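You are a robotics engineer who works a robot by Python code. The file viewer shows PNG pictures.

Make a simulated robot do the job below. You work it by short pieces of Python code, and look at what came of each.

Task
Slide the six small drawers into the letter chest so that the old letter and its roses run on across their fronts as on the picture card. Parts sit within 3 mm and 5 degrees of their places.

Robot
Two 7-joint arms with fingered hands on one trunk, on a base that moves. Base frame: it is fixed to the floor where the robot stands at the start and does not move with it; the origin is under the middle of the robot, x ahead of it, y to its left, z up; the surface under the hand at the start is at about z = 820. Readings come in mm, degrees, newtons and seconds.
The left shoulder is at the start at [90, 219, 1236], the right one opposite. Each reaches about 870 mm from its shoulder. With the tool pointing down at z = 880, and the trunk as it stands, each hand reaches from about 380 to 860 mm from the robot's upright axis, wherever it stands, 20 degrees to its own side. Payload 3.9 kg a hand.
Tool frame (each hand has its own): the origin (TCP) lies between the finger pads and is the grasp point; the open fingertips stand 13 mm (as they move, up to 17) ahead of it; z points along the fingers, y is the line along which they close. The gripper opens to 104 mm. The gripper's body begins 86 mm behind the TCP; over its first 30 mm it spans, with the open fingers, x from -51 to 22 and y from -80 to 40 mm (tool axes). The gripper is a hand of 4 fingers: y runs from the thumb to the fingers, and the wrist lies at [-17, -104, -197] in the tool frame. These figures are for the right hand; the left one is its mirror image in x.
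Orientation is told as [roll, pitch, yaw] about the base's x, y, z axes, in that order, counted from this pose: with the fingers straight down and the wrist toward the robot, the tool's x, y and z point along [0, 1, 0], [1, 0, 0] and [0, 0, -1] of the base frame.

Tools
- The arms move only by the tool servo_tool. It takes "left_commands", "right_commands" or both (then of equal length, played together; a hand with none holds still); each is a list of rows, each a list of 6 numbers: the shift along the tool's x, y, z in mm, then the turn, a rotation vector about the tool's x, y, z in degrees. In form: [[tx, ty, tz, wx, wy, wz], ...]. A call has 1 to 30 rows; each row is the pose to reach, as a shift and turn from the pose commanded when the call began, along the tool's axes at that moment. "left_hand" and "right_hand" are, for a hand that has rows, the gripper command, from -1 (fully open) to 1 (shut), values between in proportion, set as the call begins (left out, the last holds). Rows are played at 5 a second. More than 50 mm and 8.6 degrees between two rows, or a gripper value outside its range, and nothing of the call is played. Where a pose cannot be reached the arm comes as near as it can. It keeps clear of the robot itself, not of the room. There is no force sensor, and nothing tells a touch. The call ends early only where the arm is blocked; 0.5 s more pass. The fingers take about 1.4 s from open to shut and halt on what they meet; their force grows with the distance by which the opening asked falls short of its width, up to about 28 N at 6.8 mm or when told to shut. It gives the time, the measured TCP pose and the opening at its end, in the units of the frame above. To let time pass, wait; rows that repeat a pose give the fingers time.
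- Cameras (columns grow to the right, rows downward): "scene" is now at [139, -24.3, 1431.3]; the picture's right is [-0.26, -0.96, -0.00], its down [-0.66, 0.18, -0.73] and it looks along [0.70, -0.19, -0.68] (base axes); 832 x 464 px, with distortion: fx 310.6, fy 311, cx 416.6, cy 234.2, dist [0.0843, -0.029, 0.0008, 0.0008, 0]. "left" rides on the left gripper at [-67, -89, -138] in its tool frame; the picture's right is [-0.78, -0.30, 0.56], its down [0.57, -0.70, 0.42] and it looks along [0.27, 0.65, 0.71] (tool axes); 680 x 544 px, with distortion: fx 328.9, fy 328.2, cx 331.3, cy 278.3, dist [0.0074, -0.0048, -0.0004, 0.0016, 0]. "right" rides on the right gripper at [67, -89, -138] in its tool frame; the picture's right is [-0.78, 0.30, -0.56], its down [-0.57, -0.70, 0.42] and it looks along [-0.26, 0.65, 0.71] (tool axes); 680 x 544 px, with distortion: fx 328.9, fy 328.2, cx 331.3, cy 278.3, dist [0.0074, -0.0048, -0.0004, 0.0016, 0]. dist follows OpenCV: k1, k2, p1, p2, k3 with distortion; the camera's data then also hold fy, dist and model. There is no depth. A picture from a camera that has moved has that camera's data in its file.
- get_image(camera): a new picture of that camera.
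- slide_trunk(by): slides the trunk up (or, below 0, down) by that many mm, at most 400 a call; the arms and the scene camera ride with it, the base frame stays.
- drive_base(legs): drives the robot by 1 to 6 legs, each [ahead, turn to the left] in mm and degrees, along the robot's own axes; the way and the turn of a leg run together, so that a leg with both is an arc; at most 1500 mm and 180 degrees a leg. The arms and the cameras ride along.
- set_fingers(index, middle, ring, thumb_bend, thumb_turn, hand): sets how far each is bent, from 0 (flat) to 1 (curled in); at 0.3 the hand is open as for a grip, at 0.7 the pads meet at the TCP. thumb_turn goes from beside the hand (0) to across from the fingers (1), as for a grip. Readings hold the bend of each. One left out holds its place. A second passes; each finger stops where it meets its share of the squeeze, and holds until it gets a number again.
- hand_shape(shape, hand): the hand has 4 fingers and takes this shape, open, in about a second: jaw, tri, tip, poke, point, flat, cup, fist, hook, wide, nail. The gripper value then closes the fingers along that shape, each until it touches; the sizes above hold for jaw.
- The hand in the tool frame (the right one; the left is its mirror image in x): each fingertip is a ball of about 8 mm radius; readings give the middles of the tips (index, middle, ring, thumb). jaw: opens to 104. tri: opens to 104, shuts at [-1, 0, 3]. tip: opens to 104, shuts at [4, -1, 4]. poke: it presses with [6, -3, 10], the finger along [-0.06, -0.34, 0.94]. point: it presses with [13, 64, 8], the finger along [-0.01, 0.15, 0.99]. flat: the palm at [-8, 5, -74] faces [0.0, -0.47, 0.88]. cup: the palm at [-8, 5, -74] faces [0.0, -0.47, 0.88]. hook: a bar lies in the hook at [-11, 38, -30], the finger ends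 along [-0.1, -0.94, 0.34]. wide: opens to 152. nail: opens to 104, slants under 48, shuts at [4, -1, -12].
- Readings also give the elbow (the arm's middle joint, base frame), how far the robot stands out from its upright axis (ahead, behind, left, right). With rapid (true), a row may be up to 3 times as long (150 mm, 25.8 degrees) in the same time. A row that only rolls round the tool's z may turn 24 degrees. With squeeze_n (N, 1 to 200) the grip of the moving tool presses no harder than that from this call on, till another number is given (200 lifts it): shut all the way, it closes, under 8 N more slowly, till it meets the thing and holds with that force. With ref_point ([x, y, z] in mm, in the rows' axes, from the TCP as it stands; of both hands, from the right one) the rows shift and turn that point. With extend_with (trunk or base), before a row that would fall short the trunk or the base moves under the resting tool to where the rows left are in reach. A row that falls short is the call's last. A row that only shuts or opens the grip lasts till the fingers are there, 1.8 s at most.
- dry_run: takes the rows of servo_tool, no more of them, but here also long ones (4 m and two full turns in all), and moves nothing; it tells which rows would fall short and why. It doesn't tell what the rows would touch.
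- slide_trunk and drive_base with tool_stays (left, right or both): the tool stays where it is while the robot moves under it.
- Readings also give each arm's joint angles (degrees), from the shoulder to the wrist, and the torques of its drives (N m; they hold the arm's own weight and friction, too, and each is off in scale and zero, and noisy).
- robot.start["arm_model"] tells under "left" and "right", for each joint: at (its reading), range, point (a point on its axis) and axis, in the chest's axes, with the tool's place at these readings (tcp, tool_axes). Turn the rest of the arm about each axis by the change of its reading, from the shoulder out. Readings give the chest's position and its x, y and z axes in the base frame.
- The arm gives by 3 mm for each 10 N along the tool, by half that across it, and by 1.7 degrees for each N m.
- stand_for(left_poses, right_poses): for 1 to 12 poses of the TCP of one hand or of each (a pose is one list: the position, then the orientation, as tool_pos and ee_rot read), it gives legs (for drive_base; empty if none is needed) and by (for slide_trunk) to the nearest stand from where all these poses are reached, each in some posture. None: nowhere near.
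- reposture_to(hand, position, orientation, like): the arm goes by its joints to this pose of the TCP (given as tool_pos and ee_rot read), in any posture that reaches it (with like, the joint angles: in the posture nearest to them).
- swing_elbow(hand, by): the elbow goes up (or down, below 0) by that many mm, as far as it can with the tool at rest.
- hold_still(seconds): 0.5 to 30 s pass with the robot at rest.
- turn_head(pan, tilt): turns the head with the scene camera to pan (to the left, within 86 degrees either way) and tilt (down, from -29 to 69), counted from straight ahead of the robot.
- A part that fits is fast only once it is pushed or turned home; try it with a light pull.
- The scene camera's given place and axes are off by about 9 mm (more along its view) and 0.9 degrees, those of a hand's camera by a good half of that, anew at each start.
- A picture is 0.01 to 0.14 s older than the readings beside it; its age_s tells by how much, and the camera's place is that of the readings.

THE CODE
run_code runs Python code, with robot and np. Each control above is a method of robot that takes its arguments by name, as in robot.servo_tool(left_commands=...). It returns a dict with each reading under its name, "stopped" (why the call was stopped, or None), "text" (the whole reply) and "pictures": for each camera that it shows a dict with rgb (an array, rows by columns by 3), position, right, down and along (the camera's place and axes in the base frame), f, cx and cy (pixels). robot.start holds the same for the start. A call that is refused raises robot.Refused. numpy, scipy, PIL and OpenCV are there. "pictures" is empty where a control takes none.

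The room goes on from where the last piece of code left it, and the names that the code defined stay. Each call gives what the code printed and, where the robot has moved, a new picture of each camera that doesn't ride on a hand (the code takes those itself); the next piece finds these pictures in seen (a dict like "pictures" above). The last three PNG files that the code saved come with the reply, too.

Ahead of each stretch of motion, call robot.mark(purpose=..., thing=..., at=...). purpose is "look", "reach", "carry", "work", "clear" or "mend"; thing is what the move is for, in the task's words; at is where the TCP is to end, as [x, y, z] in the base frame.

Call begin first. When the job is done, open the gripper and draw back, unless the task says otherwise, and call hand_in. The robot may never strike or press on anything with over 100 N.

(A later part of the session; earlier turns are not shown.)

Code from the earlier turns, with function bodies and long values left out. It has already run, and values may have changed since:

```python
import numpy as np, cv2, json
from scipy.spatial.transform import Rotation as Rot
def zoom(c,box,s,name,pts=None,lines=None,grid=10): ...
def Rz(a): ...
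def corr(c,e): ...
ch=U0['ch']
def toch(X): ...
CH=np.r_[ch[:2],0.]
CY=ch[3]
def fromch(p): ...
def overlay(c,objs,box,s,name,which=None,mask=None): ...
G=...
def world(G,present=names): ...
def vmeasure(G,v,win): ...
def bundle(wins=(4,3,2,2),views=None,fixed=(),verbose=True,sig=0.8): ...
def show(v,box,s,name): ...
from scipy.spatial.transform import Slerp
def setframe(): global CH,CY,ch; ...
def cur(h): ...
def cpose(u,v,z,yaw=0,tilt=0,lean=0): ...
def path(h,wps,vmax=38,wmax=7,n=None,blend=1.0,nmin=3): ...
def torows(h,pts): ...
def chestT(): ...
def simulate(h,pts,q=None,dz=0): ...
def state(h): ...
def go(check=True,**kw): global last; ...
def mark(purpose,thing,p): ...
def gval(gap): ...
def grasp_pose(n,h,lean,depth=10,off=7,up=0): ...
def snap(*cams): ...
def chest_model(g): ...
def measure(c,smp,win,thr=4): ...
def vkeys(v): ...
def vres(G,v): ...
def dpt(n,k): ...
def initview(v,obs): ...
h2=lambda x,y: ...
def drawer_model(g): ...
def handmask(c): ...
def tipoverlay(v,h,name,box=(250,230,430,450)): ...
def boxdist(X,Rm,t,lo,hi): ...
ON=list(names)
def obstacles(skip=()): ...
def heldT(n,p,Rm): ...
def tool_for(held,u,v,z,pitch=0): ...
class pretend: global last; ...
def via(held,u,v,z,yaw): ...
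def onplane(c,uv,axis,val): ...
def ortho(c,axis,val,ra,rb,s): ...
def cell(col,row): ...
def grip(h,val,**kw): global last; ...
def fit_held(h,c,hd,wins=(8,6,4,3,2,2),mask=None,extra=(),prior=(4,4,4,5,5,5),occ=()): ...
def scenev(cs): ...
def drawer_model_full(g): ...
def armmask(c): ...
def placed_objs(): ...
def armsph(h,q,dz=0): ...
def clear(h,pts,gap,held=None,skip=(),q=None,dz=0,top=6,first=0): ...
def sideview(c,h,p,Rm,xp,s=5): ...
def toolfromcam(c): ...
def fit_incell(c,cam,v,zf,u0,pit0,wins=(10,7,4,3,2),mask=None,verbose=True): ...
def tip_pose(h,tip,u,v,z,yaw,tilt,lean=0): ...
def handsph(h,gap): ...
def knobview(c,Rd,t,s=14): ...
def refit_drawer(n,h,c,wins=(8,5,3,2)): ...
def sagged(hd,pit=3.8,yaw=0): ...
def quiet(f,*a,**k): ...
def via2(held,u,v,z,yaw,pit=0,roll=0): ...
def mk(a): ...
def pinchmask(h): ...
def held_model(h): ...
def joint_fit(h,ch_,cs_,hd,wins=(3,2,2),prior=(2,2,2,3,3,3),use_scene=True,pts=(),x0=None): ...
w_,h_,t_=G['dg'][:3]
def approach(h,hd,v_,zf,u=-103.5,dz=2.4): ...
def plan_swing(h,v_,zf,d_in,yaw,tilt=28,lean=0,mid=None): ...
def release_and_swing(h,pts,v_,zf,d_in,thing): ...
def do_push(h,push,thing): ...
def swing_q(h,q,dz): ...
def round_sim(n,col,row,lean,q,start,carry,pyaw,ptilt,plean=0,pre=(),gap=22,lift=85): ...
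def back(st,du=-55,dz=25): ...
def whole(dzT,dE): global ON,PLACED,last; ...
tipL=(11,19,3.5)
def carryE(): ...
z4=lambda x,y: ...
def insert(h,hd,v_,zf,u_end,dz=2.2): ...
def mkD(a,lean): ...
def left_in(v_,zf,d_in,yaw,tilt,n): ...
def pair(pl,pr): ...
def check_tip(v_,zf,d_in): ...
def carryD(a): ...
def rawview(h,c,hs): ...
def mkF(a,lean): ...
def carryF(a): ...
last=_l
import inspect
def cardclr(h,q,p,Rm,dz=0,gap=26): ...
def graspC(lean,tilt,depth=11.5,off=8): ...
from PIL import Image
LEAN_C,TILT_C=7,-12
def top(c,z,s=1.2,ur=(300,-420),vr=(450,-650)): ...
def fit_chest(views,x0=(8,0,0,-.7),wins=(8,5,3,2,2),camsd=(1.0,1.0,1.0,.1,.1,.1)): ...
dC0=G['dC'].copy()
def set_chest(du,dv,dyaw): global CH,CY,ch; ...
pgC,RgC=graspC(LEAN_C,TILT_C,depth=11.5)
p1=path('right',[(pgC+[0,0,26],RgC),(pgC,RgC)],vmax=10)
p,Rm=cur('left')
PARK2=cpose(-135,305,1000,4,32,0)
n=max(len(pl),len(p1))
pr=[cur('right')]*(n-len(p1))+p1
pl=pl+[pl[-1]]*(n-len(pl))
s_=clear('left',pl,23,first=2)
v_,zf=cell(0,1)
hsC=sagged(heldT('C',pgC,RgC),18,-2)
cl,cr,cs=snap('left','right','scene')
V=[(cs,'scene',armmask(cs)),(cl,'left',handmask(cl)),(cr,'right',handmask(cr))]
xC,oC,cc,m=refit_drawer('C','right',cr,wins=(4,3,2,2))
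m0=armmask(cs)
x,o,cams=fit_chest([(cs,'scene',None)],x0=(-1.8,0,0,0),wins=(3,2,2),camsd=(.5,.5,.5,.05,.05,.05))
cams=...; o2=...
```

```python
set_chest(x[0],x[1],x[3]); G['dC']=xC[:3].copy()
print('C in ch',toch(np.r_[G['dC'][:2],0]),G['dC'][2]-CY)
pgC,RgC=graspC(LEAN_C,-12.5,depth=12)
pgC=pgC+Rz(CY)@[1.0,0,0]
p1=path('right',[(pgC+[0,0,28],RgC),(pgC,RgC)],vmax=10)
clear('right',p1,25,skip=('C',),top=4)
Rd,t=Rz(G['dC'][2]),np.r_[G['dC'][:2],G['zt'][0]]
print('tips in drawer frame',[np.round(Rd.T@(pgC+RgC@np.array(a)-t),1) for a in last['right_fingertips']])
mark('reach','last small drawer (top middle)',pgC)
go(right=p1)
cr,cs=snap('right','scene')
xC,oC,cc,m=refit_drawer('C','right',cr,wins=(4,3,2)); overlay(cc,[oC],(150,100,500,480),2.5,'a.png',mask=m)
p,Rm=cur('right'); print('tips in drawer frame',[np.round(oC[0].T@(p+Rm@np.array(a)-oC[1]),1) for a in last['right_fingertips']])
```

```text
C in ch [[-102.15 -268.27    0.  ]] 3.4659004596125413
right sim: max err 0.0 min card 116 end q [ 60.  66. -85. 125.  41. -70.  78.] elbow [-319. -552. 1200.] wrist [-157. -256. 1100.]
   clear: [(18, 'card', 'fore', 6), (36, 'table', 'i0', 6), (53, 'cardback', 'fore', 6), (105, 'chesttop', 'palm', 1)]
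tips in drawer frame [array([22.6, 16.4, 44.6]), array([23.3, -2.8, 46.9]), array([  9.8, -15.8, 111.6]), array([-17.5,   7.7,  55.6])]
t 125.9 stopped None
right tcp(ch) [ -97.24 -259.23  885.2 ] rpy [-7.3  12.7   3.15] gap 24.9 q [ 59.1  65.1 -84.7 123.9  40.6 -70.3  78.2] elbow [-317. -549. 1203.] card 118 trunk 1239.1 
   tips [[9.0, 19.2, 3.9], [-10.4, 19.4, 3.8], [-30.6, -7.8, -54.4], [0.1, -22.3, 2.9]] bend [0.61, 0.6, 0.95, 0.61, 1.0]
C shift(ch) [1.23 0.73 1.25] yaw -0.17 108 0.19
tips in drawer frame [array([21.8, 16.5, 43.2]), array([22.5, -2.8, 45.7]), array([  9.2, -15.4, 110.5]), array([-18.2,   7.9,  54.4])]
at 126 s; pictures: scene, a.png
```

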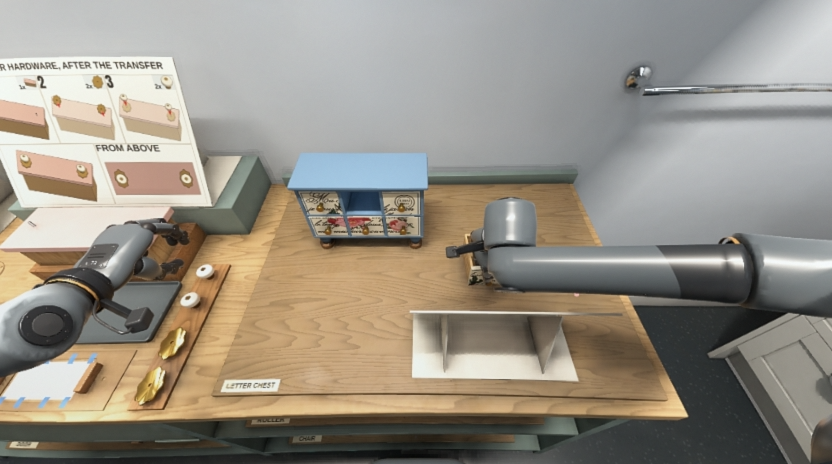

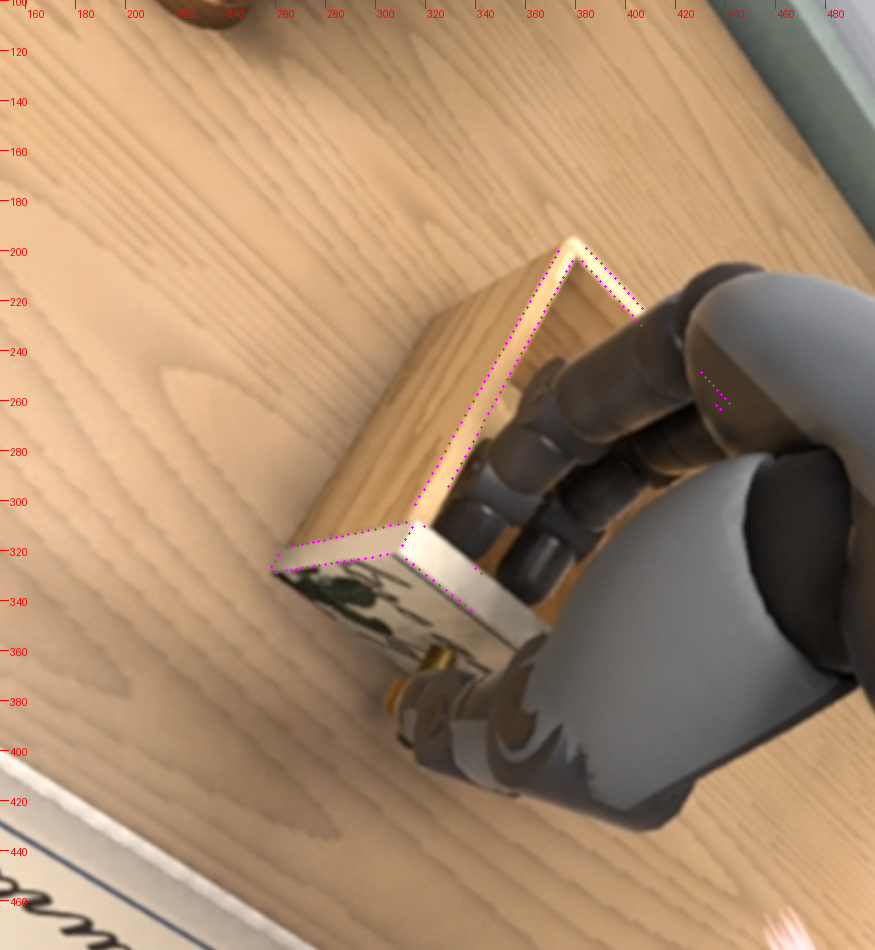

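```python
grip('right',1)
cr,cs=snap('right','scene')
xC,oC,cc,m=refit_drawer('C','right',cr,wins=(6,4,3,2)); overlay(cc,[oC],(180,130,460,450),3,'a.png',mask=m)
p,Rm=cur('right'); print('tips in drawer frame',[np.round(oC[0].T@(p+Rm@np.array(a)-oC[1]),1) for a in last['right_fingertips']])
```

```text
t 127.2 None
right tcp(ch) [ -97.15 -259.19  885.7 ] rpy [-7.2  12.6   3.15] gap 3.6 q [ 59.1  65.1 -84.7 124.   40.5 -70.3  78.3] elbow [-317. -549. 1203.] card 118 trunk 1239.1 
   tips [[8.2, 9.8, 4.0], [-10.7, 9.6, 2.9], [-29.6, -6.3, -56.5], [-0.1, -10.2, 2.6]] bend [0.69, 0.7, 0.97, 0.68, 1.0]
C shift(ch) [ 0.13 -0.36 -0.85] yaw 0.38 99 0.17
tips in drawer frame [array([14.1, 16.6, 47.9]), array([14.4, -2. , 51.3]), array([ 12.1, -13.3, 114.6]), array([-5. ,  8.8, 54.6])]
at 127 s; pictures: scene, a.png
```

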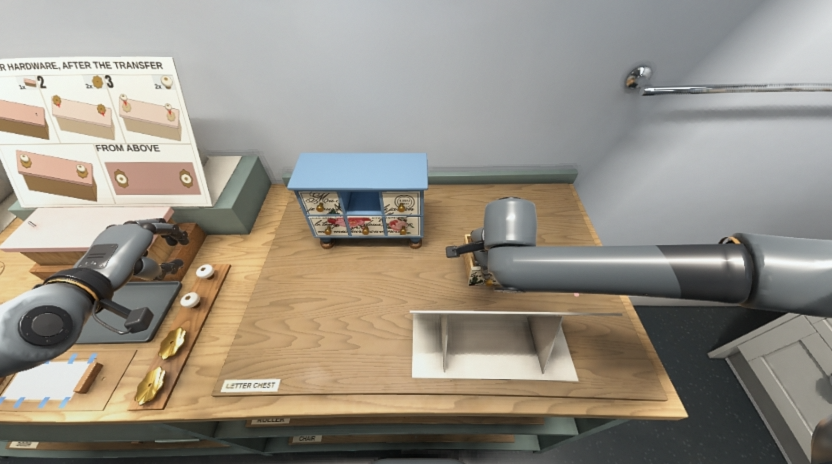

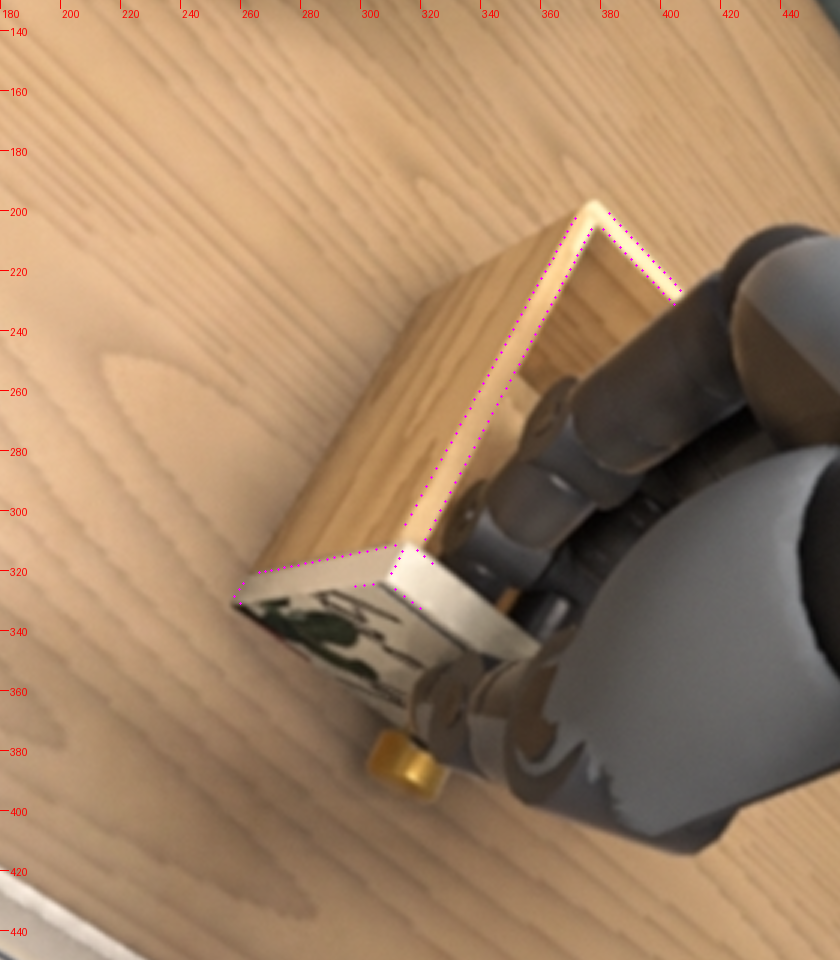

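```python
G['dC']=xC[:3].copy(); pg,Rg=cur('right'); hs=sagged(heldT('C',pg,Rg),15,-3.5)
if 'C' in ON: ON.remove('C')
v_,zf=cell(0,1); Rf=via(hs,-122,0,zf+3,0)[1]
Rmid=Slerp([0,1],Rot.from_matrix([Rg,Rf]))(.45).as_matrix()
p2=path('right',[(pg+Rz(CY)@[5,0,32],Rmid),(pg+Rz(CY)@[-4,10,92],Rf),via(hs,-146,-175,zf+6,0),via(hs,-146,-45,zf+6,0),via(hs,-132,-6,zf+4,0),via(hs,-121,0,zf+3,0)],blend=.9,vmax=32,wmax=4.5)
print(len(p2)); s_=clear('right',p2,4,held=hs,first=3,top=9); clear('right',p2[:5],4,top=2)
print(np.round([np.r_[toch(a[0])[0],s[0]] for a,s in zip(p2,s_)]))
print(robot.dry_run(right_commands=torows('right',p2))['text'][:100])
```

```text
15
right sim: max err 0.0 min card 119 end q [  80.   22.  -81.  111.   42. -100.   98.] elbow [-218. -337. 1208.] wrist [-230.   14. 1209.]
   clear: [(16, 'chesttop', 'DRAWER', 14), (21, 'Aknob', 'DRAWER', 11), (21, 'chest', 'DRAWER', 14), (36, 'Dknob', 'DRAWER', 14), (39, 'Fknob', 'DRAWER', 14), (44, 'Bknob', 'DRAWER', 11), (47, 'card', 'fore', 3), (53, 'Eknob', 'DRAWER', 14), (61, 'chesttop', 'm2', 14)]
right sim: max err 0.0 min card 119 end q [ 62.  70. -82. 139.  30. -80.  88.] elbow [-327. -560. 1228.] wrist [-219. -231. 1175.]
   clear: [(19, 'card', 'fore', 0), (45, 'table', 'i0', 0)]
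[[ -96. -259.  892.   59.   66.  -85.  125.   39.  -70.   79.]
 [ -94. -259.  906.   59.   67.  -84.  127.   36.  -71.   81.]
 [ -95. -257.  931.   60.   69.  -83.  131.   33.  -73.   83.]
 [ -99. -251.  960.   61.   71.  -82.  136.   30.  -76.   86.]
 [-107. -236.  982.   62.   70.  -82.  139.   30.  -80.   88.]
 [-119. -212.  996.   64.   66.  -81.  140.   32.  -86.   90.]
 [-132. -187. 1009.   67.   61.  -80.  141.   34.  -91.   92.]
 [-140. -159. 1017.   69.   56.  -80.  140.   36.  -95.   94.]
 [-142. -129. 1020.   71.   49.  -80.  137.   37.  -98.   96.]
 [-142.  -98. 1020.   73.   42.  -80.  133.   38. -101.   98.]
 [-142.  -66. 1020.   75.   36.  -80.  128.   39. -102.   99.]
 [-139.  -36. 1019.   77.   30.  -81.  122.   40. -102.  100.]
 [-131.   -9. 1018.   78.   25.  -81.  116.   41. -102.   99.]
 [-123.    6. 1017.   79.   22.  -81.  112.   42. -101.   99.]
 [-117.    9. 1017.   80.   22.  -81.  111.   42. -100.   98.]]
every row is in reach
right fingertips at the last pose, as now bent (base frame): [[611.0, -74.0, 1
at 127 s; pictures: scene
```

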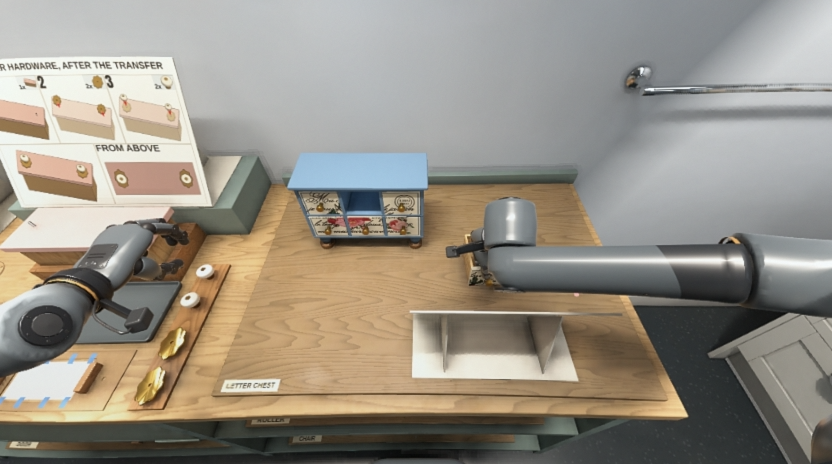

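```python
mark('carry','last small drawer (top middle)',tool_for(hs,-63,v_,zf+2)[0])
go(right=p2+[p2[-1]])
print('err',(cur('right')[0]-p2[-1][0])@Rz(CY))
cr,cs=snap('right','scene'); rawview('right',cr,hs)
```

```text
t 130.6 stopped None
right tcp(ch) [-114.72    8.87 1018.1 ] rpy [-7.9  -2.2   2.65] gap 2.6 q [ 80.2  22.  -80.4 110.9  42.4 -99.8  98. ] elbow [-217. -339. 1208.] card 187 trunk 1236.1 
   tips [[7.4, 10.8, 4.0], [-10.9, 10.0, 3.5], [-30.6, -5.4, -63.5], [0.1, -8.1, 2.8]] bend [0.68, 0.69, 1.0, 0.69, 1.0]
err [ 2.43 -0.29  1.35]
at 131 s; pictures: scene, a.png
```

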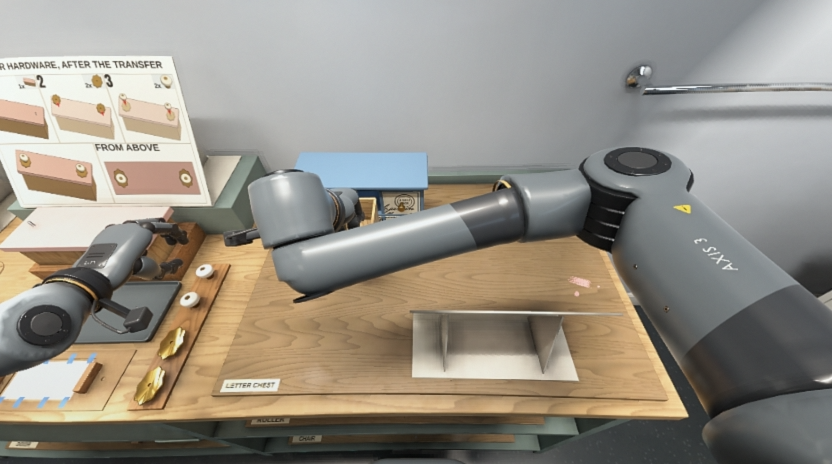

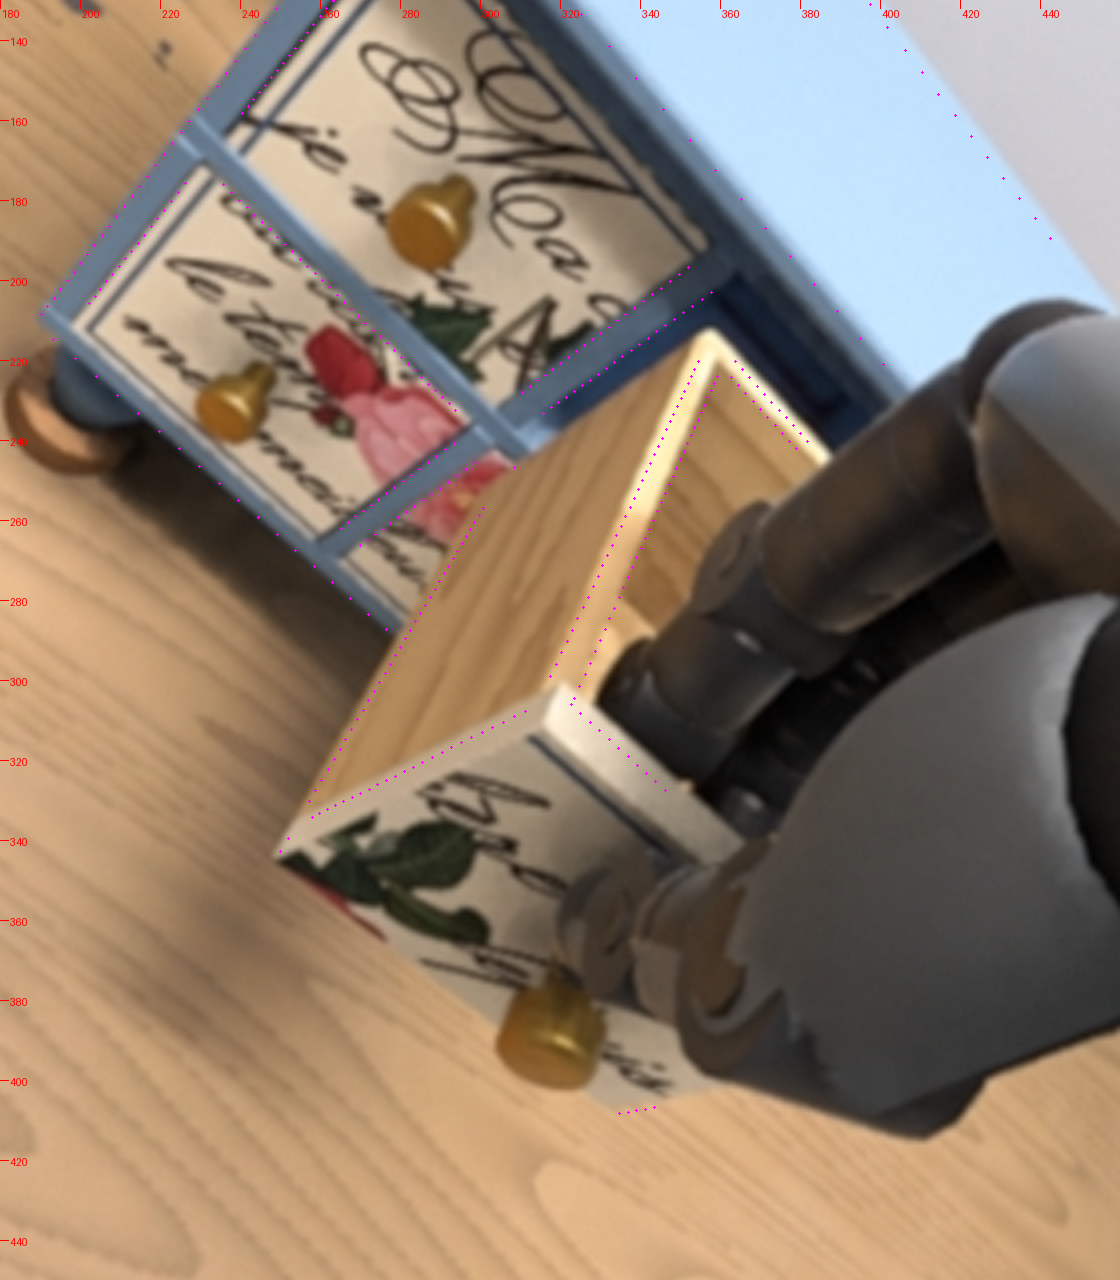

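```python
hd,o,cams,ms=joint_fit('right',cr,cs,hs,prior=(3,3,3,4,4,4),pts=[((t_,w_/2,h_),z4(562,684)),((0,w_/2,h_),z4(540,722)),((0,w_/2,0),z4(273,857)),((99,36.5,61.5),z4(708,329))])
hd,o,cams,ms=joint_fit('right',cr,cs,hd,wins=(2,2))
print(v_,zf)
overlay(cams[0],[o,world(G,[])['ch']],(180,130,460,450),4,'a.png',mask=ms[0])
```

```text
held change [ 1.9   1.4   1.97 -0.19  1.41  0.55] +- [0.54 0.43 0.52 0.14 0.19 0.2 ] cam [ 0.73 -2.39  2.16 -0.51 -0.22 -0.18] {(0, 'held'): 101, (0, 'ch'): 204, (1, 'held'): 16, (1, 'ch'): 23} med 0.17 [ 0.34 -0.98  1.03  0.72 -0.46  0.87  0.29  0.07]
  drawer(ch) front-bottom [-118.14    0.91  964.03] rear-bottom [-18.18   1.72 961.24] roll,pitch,yaw [-0.16  1.6   0.46]
held change [ 0.07 -0.4   0.3   0.    0.08  0.23] +- [0.57 0.54 0.53 0.14 0.19 0.25] cam [ 1.38 -1.71  2.33 -0.35 -0.31 -0.34] {(0, 'held'): 102, (0, 'ch'): 202, (1, 'held'): 16, (1, 'ch'): 23} med 0.17 []
  drawer(ch) front-bottom [-118.13    0.5   964.33] rear-bottom [-18.18   1.7  961.4 ] roll,pitch,yaw [-0.16  1.68  0.69]
0.0 957.5853231016011
at 131 s; pictures: a.png
```

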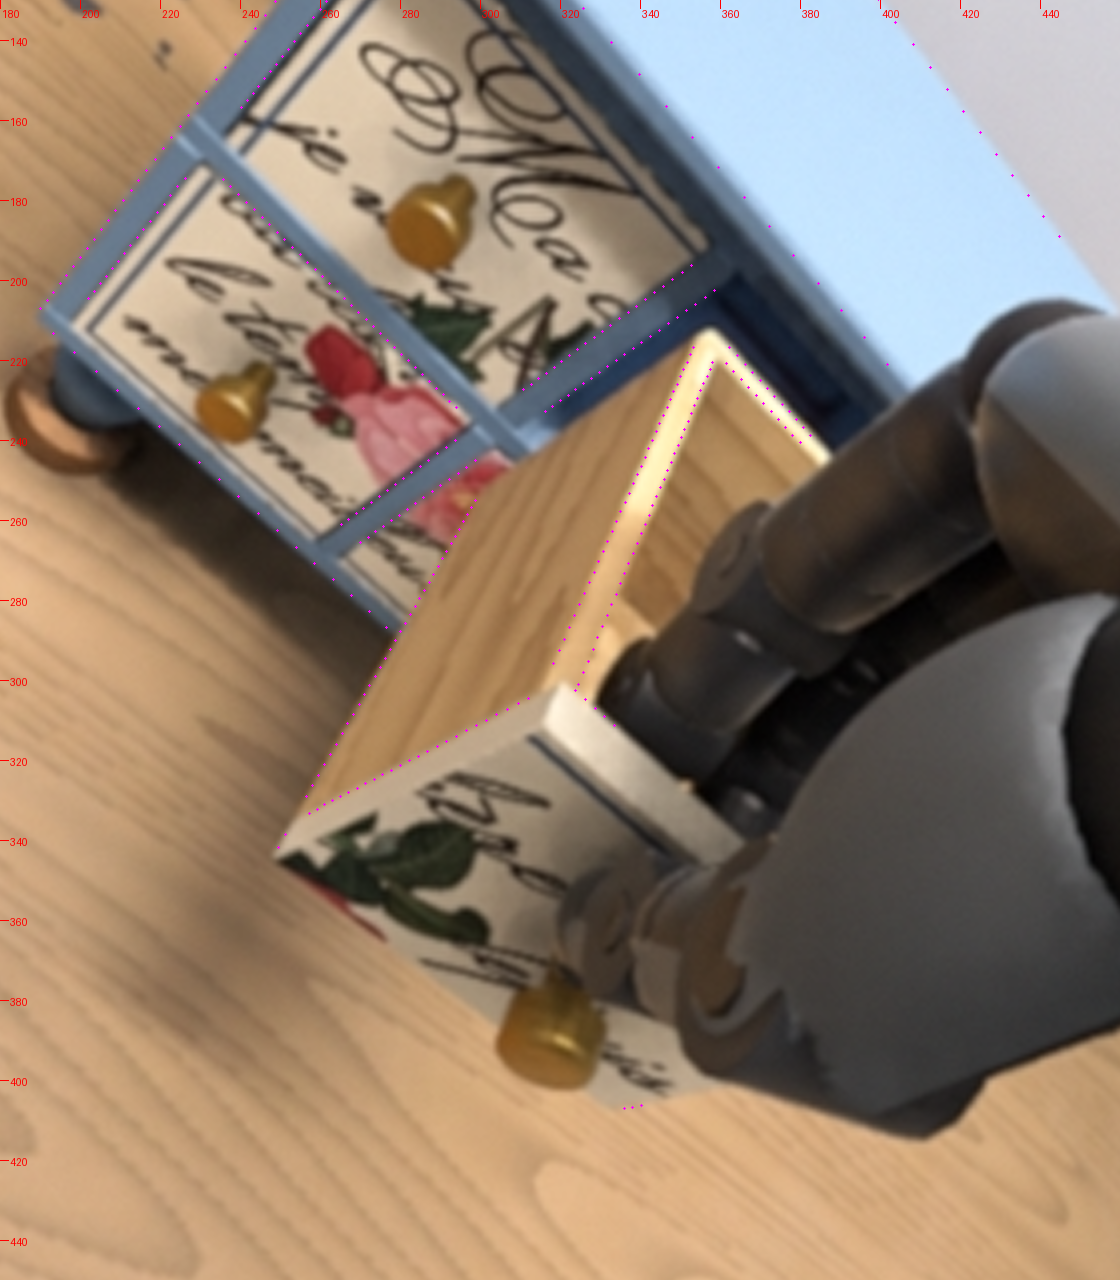

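```python
hd,o=approach('right',hd,v_,zf,u=-104.5)
for ue in (-64,-62):
    pts=[via(hd,-93,v_,zf+2.4,0),via(hd,ue,v_,zf+1.6,0)]
    print(ue); clear('right',pts,2,top=2); clear('right',pts,24,top=2)
```

```text
t 131.7 stopped None
right tcp(ch) [-104.75    8.5  1013.5 ] rpy [-7.9  -3.6   2.05] gap 2.3 q [ 80.1  21.9 -81.5 109.4  40.6 -98.7  98.1] elbow [-215. -334. 1206.] card 182 trunk 1236.1 
   tips [[7.4, 10.8, 4.0], [-11.1, 9.1, 4.8], [-30.6, -5.4, -63.5], [0.1, -8.1, 2.8]] bend [0.68, 0.69, 1.0, 0.69, 1.0]
held change [ 0.6   0.27 -0.24 -0.06 -0.13 -0.37] +- [0.47 0.38 0.42 0.13 0.17 0.19] cam [ 1.2  -1.6   1.04 -0.37 -0.25 -0.18] {(0, 'held'): 102, (0, 'ch'): 205, (1, 'held'): 18, (1, 'ch'): 22} med 0.15 []
  drawer(ch) front-bottom [-106.22    0.46  959.4 ] rear-bottom [ -6.22  -0.03 959.14] roll,pitch,yaw [-0.17  0.15 -0.28]
cell 0.0 957.59
-64
right sim: max err 0.0 min card 186 end q [ 81.  22. -81. 103.  41. -93.  93.] elbow [-216. -336. 1212.] wrist [-180.   13. 1203.]
   clear: [(8, 'chesttop', 'm2', 1), (15, 'chest', 'm2', 1)]
right sim: max err 0.0 min card 186 end q [ 81.  22. -81. 103.  41. -93.  93.] elbow [-216. -336. 1212.] wrist [-180.   13. 1203.]
   clear: [(4, 'chesttop', 'm2', 1), (10, 'chest', 'm2', 1)]
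-62
right sim: max err 0.0 min card 186 end q [ 81.  22. -81. 102.  41. -93.  93.] elbow [-216. -336. 1212.] wrist [-178.   13. 1203.]
   clear: [(6, 'chesttop', 'm2', 1), (13, 'chest', 'm2', 1)]
right sim: max err 0.0 min card 186 end q [ 81.  22. -81. 102.  41. -93.  93.] elbow [-216. -336. 1212.] wrist [-178.   13. 1203.]
   clear: [(2, 'chesttop', 'm2', 1), (8, 'chest', 'm2', 1)]
at 132 s; pictures: scene, a.png
```

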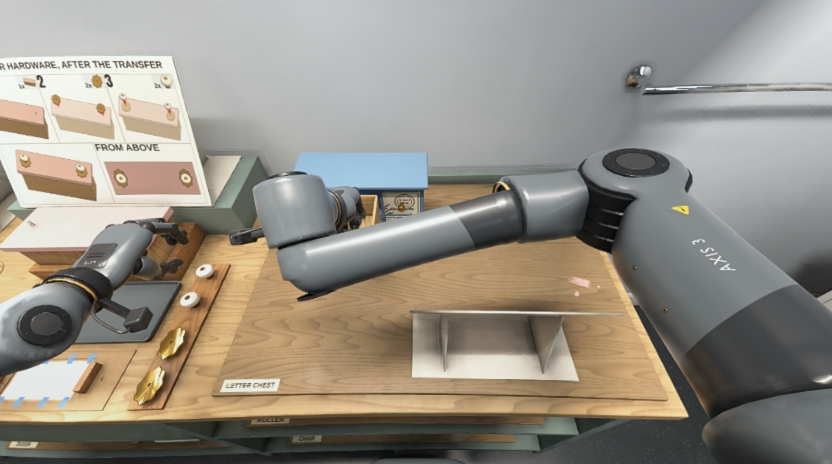

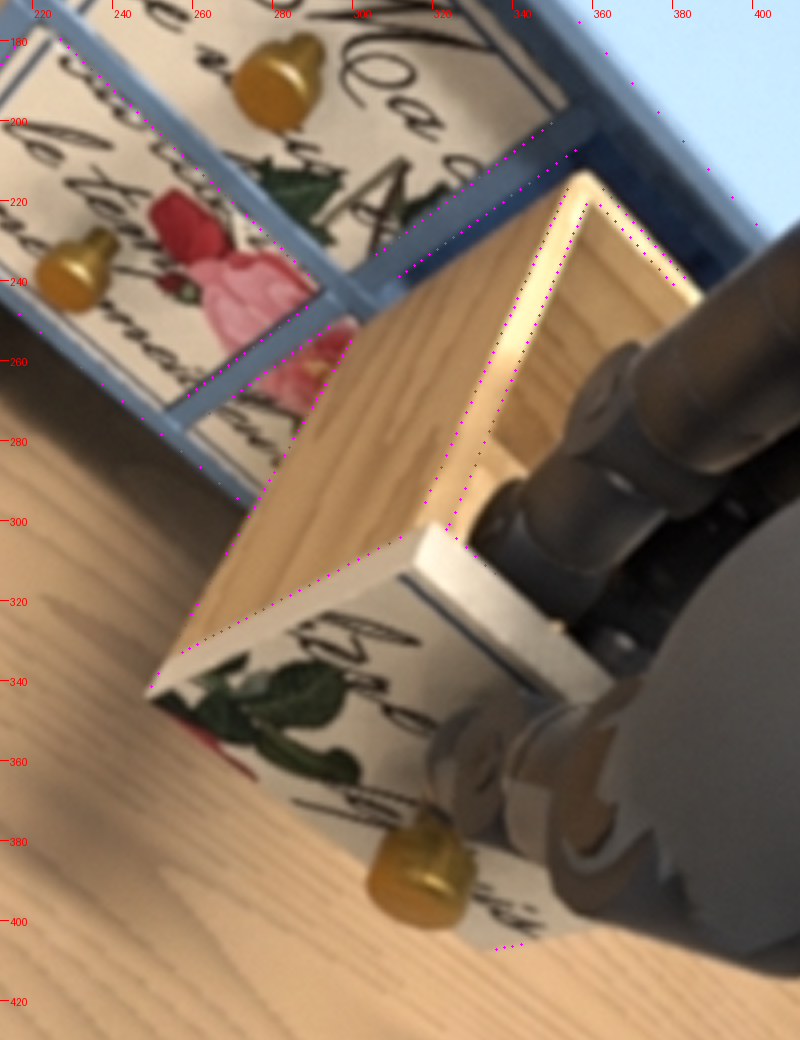

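```python
insert('right',hd,v_,zf,-61.5,dz=2.3)
cr,cs=snap('right','scene')
hd2,o,cams,ms=joint_fit('right',cr,cs,hd,wins=(4,3,2,2))
```

```text
right sim: max err 0.0 min card 184 end q [ 81.  22. -81. 102.  41. -93.  93.] elbow [-216. -336. 1213.] wrist [-178.   13. 1203.]
   clear: [(3, 'chesttop', 'm2', 6), (9, 'chest', 'm2', 6), (57, 'Fknob', 'i0', 6), (70, 'Aknob', 'm0', 6)]
t 133.3 stopped None
right tcp(ch) [ -58.82    7.88 1012.  ] rpy [-7.6  -3.9   2.05] gap 2.3 q [ 80.3  22.1 -81.  102.3  40.1 -93.3  93.3] elbow [-216. -334. 1211.] card 187 trunk 1236.0 
   tips [[7.4, 10.8, 4.0], [-11.1, 9.1, 4.8], [-30.6, -5.4, -63.5], [0.1, -8.1, 2.8]] bend [0.68, 0.69, 1.0, 0.69, 1.0]
err [ 1.39 -0.01 -1.41]
held change [-2.84 -0.16  2.65 -0.55 -1.14  1.44] +- [1.71 1.03 2.47 0.49 1.01 0.56] cam [ 1.99  0.63  1.81 -0.1  -0.45 -0.59] {(0, 'held'): 64, (0, 'ch'): 208, (1, 'ch'): 15} med 0.2 []
  drawer(ch) front-bottom [-61.83  -0.62 960.43] rear-bottom [ 38.13   1.44 962.65] roll,pitch,yaw [-0.42 -1.27  1.18]
at 133 s; pictures: scene, a.png
```

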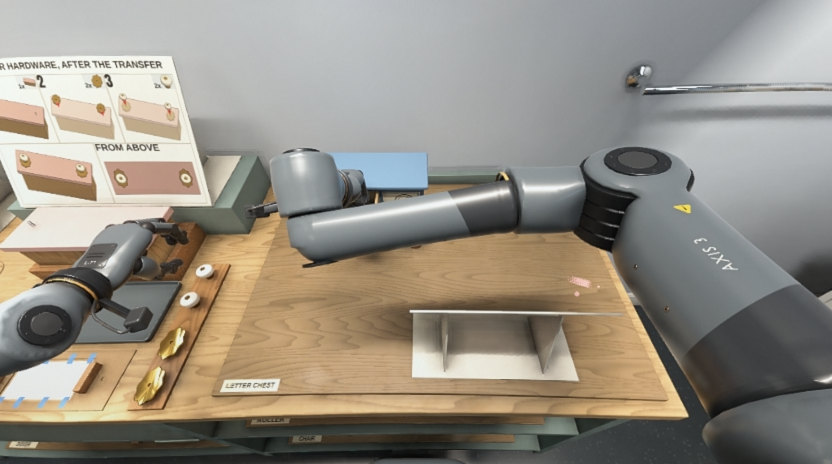

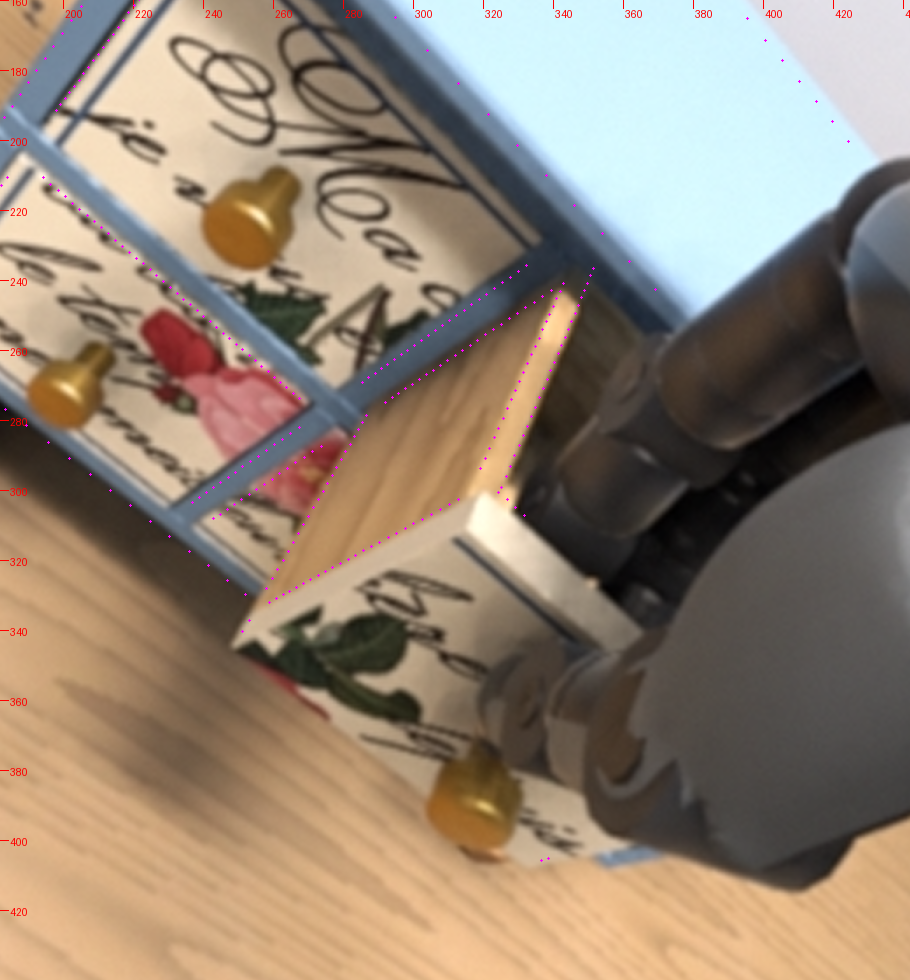

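```python
p,Rm=cur('right'); up=p+Rz(CY)@[-12,0,32]
REST_R=(fromch([-95,-290,1060]),Rm)
pr=[(p,Rm)]*3+path('right',[(up,Rm),(p+Rz(CY)@[-28,-45,52],Rm),REST_R],vmax=36,blend=.8)
s_=clear('right',pr,25,top=6,first=4); print(len(pr)); print(np.round([s[0] for s in s_[::3]]))
pl,push=left_in(v_,zf,35,-26,35,0); n=max(len(pr),len(pl)+5); print(len(pl),n)
pl=[cur('left')]*(n-len(pl))+pl; pr=pr+[pr[-1]]*(n-len(pr))
pair(pl,pr)
pend=tip_pose('left',tipL,-30,v_,zf+30,-26,35)
s_=clear('left',pl+[pend],23,top=8); print(np.round([s[0] for s in s_[-14::2]]))
print(robot.dry_run(left_commands=torows('left',pl),right_commands=torows('right',pr))['text'][:100])
```

```text
right sim: max err 0.0 min card 187 end q [ 58.  84. -63. 144.  43. -78.  78.] elbow [-380. -593. 1262.] wrist [-213. -285. 1250.]
   clear: [(28, 'chesttop', 'm2', 4), (32, 'chest', 'm2', 4), (69, 'Aknob', 'i0', 7), (74, 'Fknob', 'i0', 4), (107, 'Dknob', 'i0', 4), (125, 'Eknob', 'i0', 4)]
15
[[  80.   22.  -81.  102.   40.  -93.   93.]
 [  81.   22.  -80.  103.   41.  -94.   93.]
 [  79.   35.  -75.  119.   44. -100.   92.]
 [  72.   56.  -72.  134.   42.  -94.   88.]
 [  63.   78.  -67.  143.   43.  -82.   80.]]
12 17
arm to arm [144. 144. 144. 145. 153. 171. 188. 202. 216. 229. 243. 254. 256. 249. 235. 223. 219.]
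left sim: max err 0.0 min card 215 end q [  72.   79. -109.  122.  -44.  -38.  133.] elbow [-359.  356. 1264.] wrist [-221.  100. 1081.]
   clear: [(-29, 'otherarm', 'palm', 17), (10, 'chesttop', 'm2', 17), (17, 'chest', 'm2', 17), (42, 'Fknob', 'r1', 17), (51, 'Dknob', 't0', 17), (53, 'Aknob', 'i0', 17), (80, 'Bknob', 'i0', 17), (85, 'Eknob', 't0', 17)]
[[  66.  124. -114.  124.  -64.  -27.  160.]
 [  66.  122. -114.  127.  -65.  -29.  158.]
 [  65.  118. -115.  131.  -65.  -33.  153.]
 [  65.  111. -115.  134.  -64.  -36.  147.]
 [  65.  102. -115.  135.  -61.  -40.  141.]
 [  66.   89. -115.  134.  -54.  -45.  133.]
 [  67.   84. -114.  133.  -50.  -47.  130.]]
every row is in reach
left fingertips at the last pose, as now bent (base frame): [[587.0, -102.0, 9
at 133 s; pictures: scene
```

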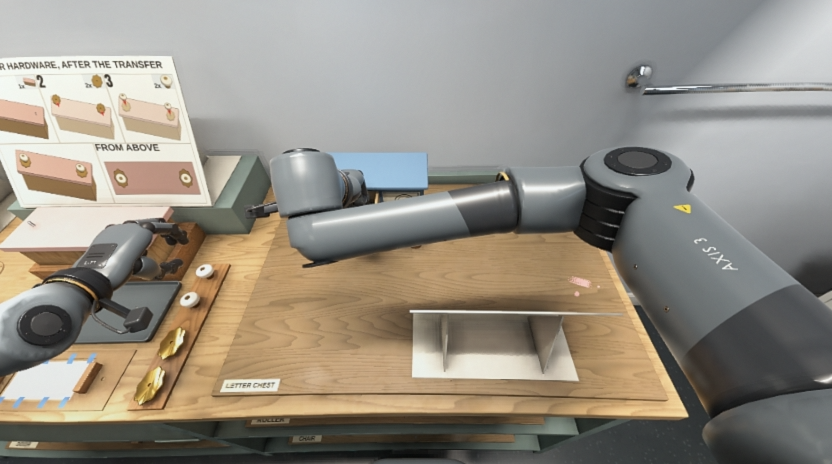

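```python
REST_R=(fromch([-80,-270,1030]),Rm)
pl,push=left_in(v_,zf,35,-26,35,17)
pr=[(p,Rm)]*3+path('right',[(up,Rm),(p+Rz(CY)@[-28,-45,50],Rm),(fromch([-90,-170,1050]),Rm),REST_R],vmax=32,blend=.8,n=14)
s_=clear('right',pr,25,top=6,first=4); print(np.round(np.max([s[0] for s in s_],0))); pair(pl,pr)
assert max(s[0][3] for s in s_)<142
mark('reach','knob of the last drawer (left hand); the right lets go and draws back',pl[-1][0])
go(left=pl,right=pr,right_hand=gval(25))
check_tip(v_,zf,35)
cl,cr=snap('left','right')
zoom(cl,(130,80,530,480),2.5,'b.png',grid=50)
Image.fromarray(cr['rgb']).save('c.png')
```

```text
right sim: max err 0.0 min card 187 end q [ 61.  77. -71. 139.  38. -77.  81.] elbow [-353. -579. 1247.] wrist [-198. -265. 1220.]
   clear: [(23, 'chesttop', 'm2', 4), (27, 'chest', 'm2', 4), (64, 'Aknob', 'i0', 8), (69, 'Fknob', 'i0', 4), (102, 'Dknob', 'i0', 4), (106, 'card', 'fore', 16)]
[ 82.  77. -71. 139.  44. -77.  93.]
arm to arm [144. 144. 144. 145. 150. 161. 172. 179. 186. 193. 198. 196. 191. 187. 185. 184. 183.]
t 138.2 stopped None
left tcp(ch) [-130.8    -4.15  964.4 ] rpy [  0.1  -35.3  -25.65] gap 23.9 q [  64.6   83.4 -112.6  132.7  -50.5  -48.1  129.1] elbow [-387.  370. 1252.] card 213 trunk 1236.1 
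   tips [[-8.3, 19.2, 3.8], [11.0, 19.0, 4.2], [29.9, -7.1, -53.2], [-0.2, -19.5, 3.3]] bend [0.61, 0.61, 0.95, 0.6, 1.0]
right tcp(ch) [ -80.61 -270.92 1030.1 ] rpy [-7.4  -4.    2.15] gap 23.6 q [ 61.9  77.8 -72.2 139.4  37.6 -77.   81. ] elbow [-352. -577. 1249.] card 202 trunk 1236.1 
   tips [[8.7, 21.2, 3.8], [-10.6, 19.7, 4.1], [-29.7, -7.4, -54.5], [-1.1, -21.4, 3.4]] bend [0.6, 0.6, 0.95, 0.61, 1.0]
u,pitch,dv,dz [-61.64 -12.37   0.03   0.01] cam [ 0.06 -0.3   0.07  0.04  0.01 -0.52] 42 38 0.21
tip [[-109.88   -1.99  971.97]] knob [[-85.78   0.03 972.26]]
at 138 s; pictures: scene, a.png, b.png, c.png
```

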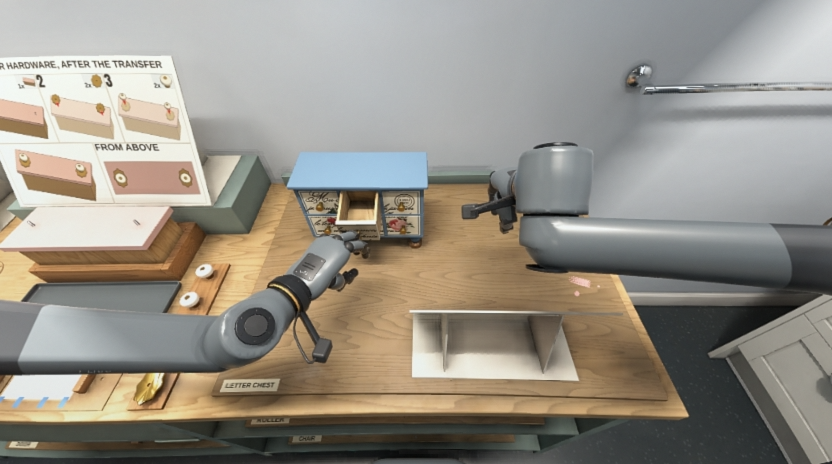

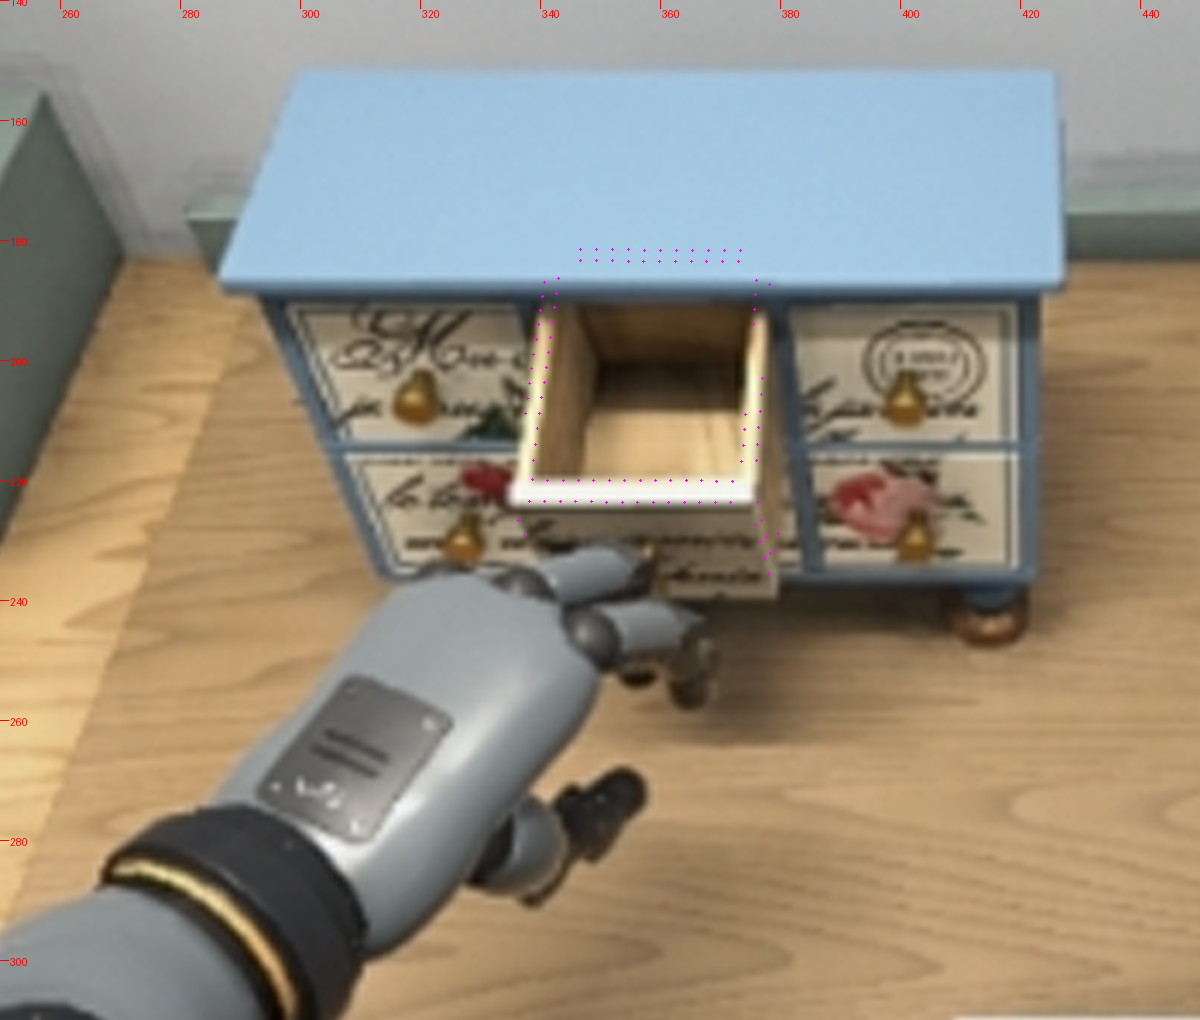

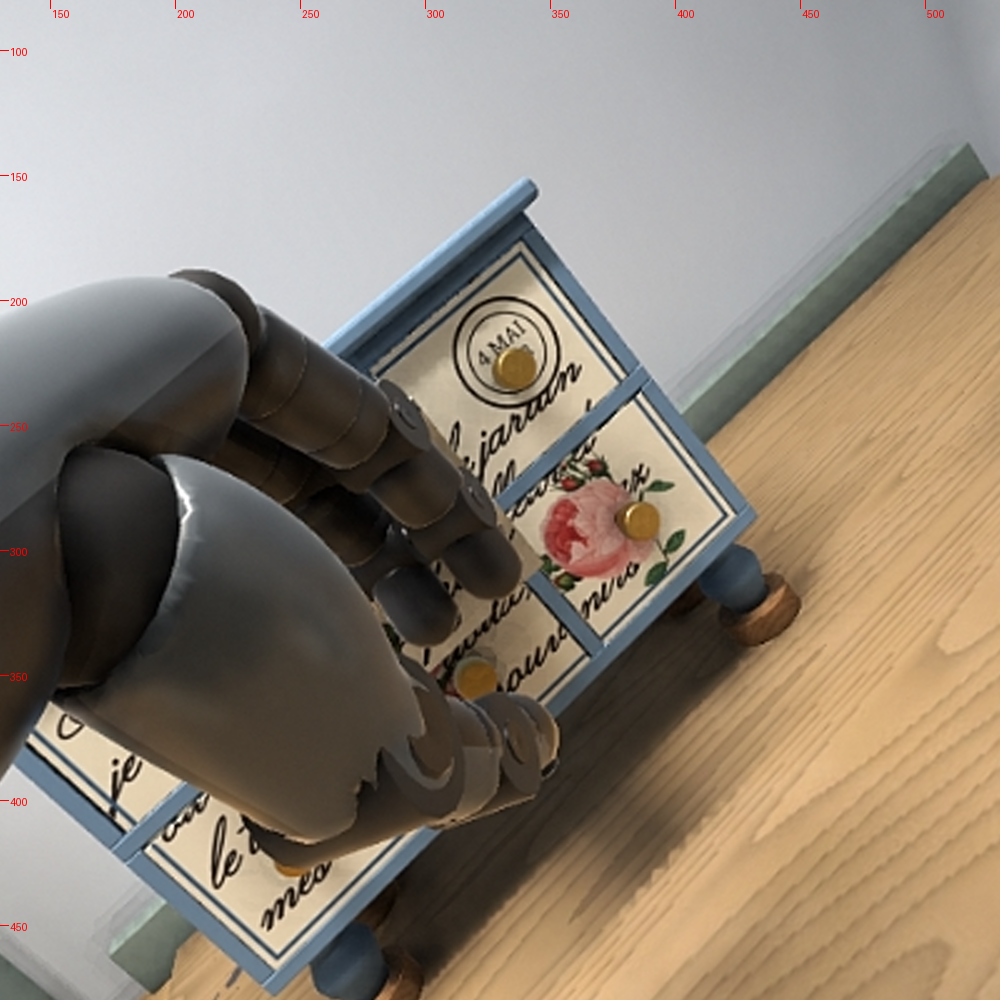

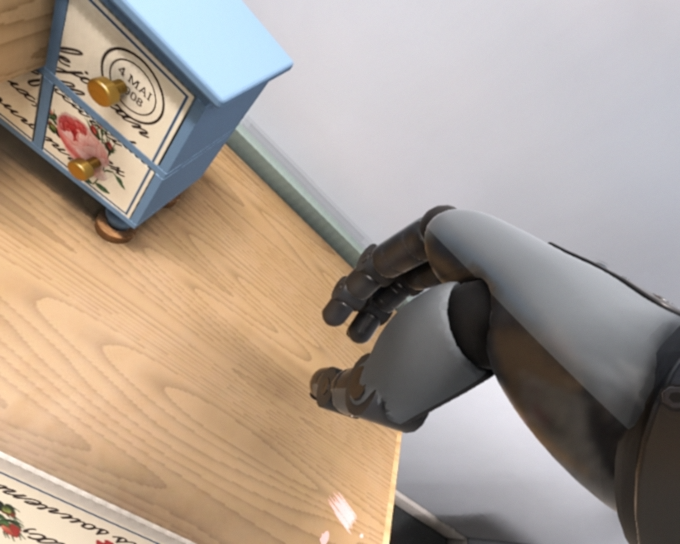

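```python
push2=[tip_pose('left',tipL,-96,0,972.5,-26,35),tip_pose('left',tipL,-84,0,978,-26,35),tip_pose('left',tipL,-72,0,zf+25,-26,35),tip_pose('left',tipL,-57,0,zf+30,-26,35),tip_pose('left',tipL,-30.5,0,zf+30,-26,35)]
cl,cs=do_push('left',push2,'last small drawer (top middle)')
cr=snap('right')[0]; zoom(cr,(0,0,200,200),5,'c.png',grid=20)
```

```text
t 140.3 stopped None
left tcp(ch) [-50.76  -1.04 982.2 ] rpy [ -0.2  -34.9  -26.05] gap 24.1 q [  71.7   79.5 -109.   121.7  -43.6  -37.7  132.7] elbow [-362.  357. 1268.] card 220 trunk 1236.1 
   tips [[-8.3, 19.2, 3.8], [10.8, 18.3, 3.4], [29.9, -7.1, -53.2], [0.1, -19.7, 1.2]] bend [0.61, 0.62, 0.95, 0.6, 1.0]
tip [[-30.78   1.19 989.85]]
at 140 s; pictures: scene, a.png, b.png, c.png
```

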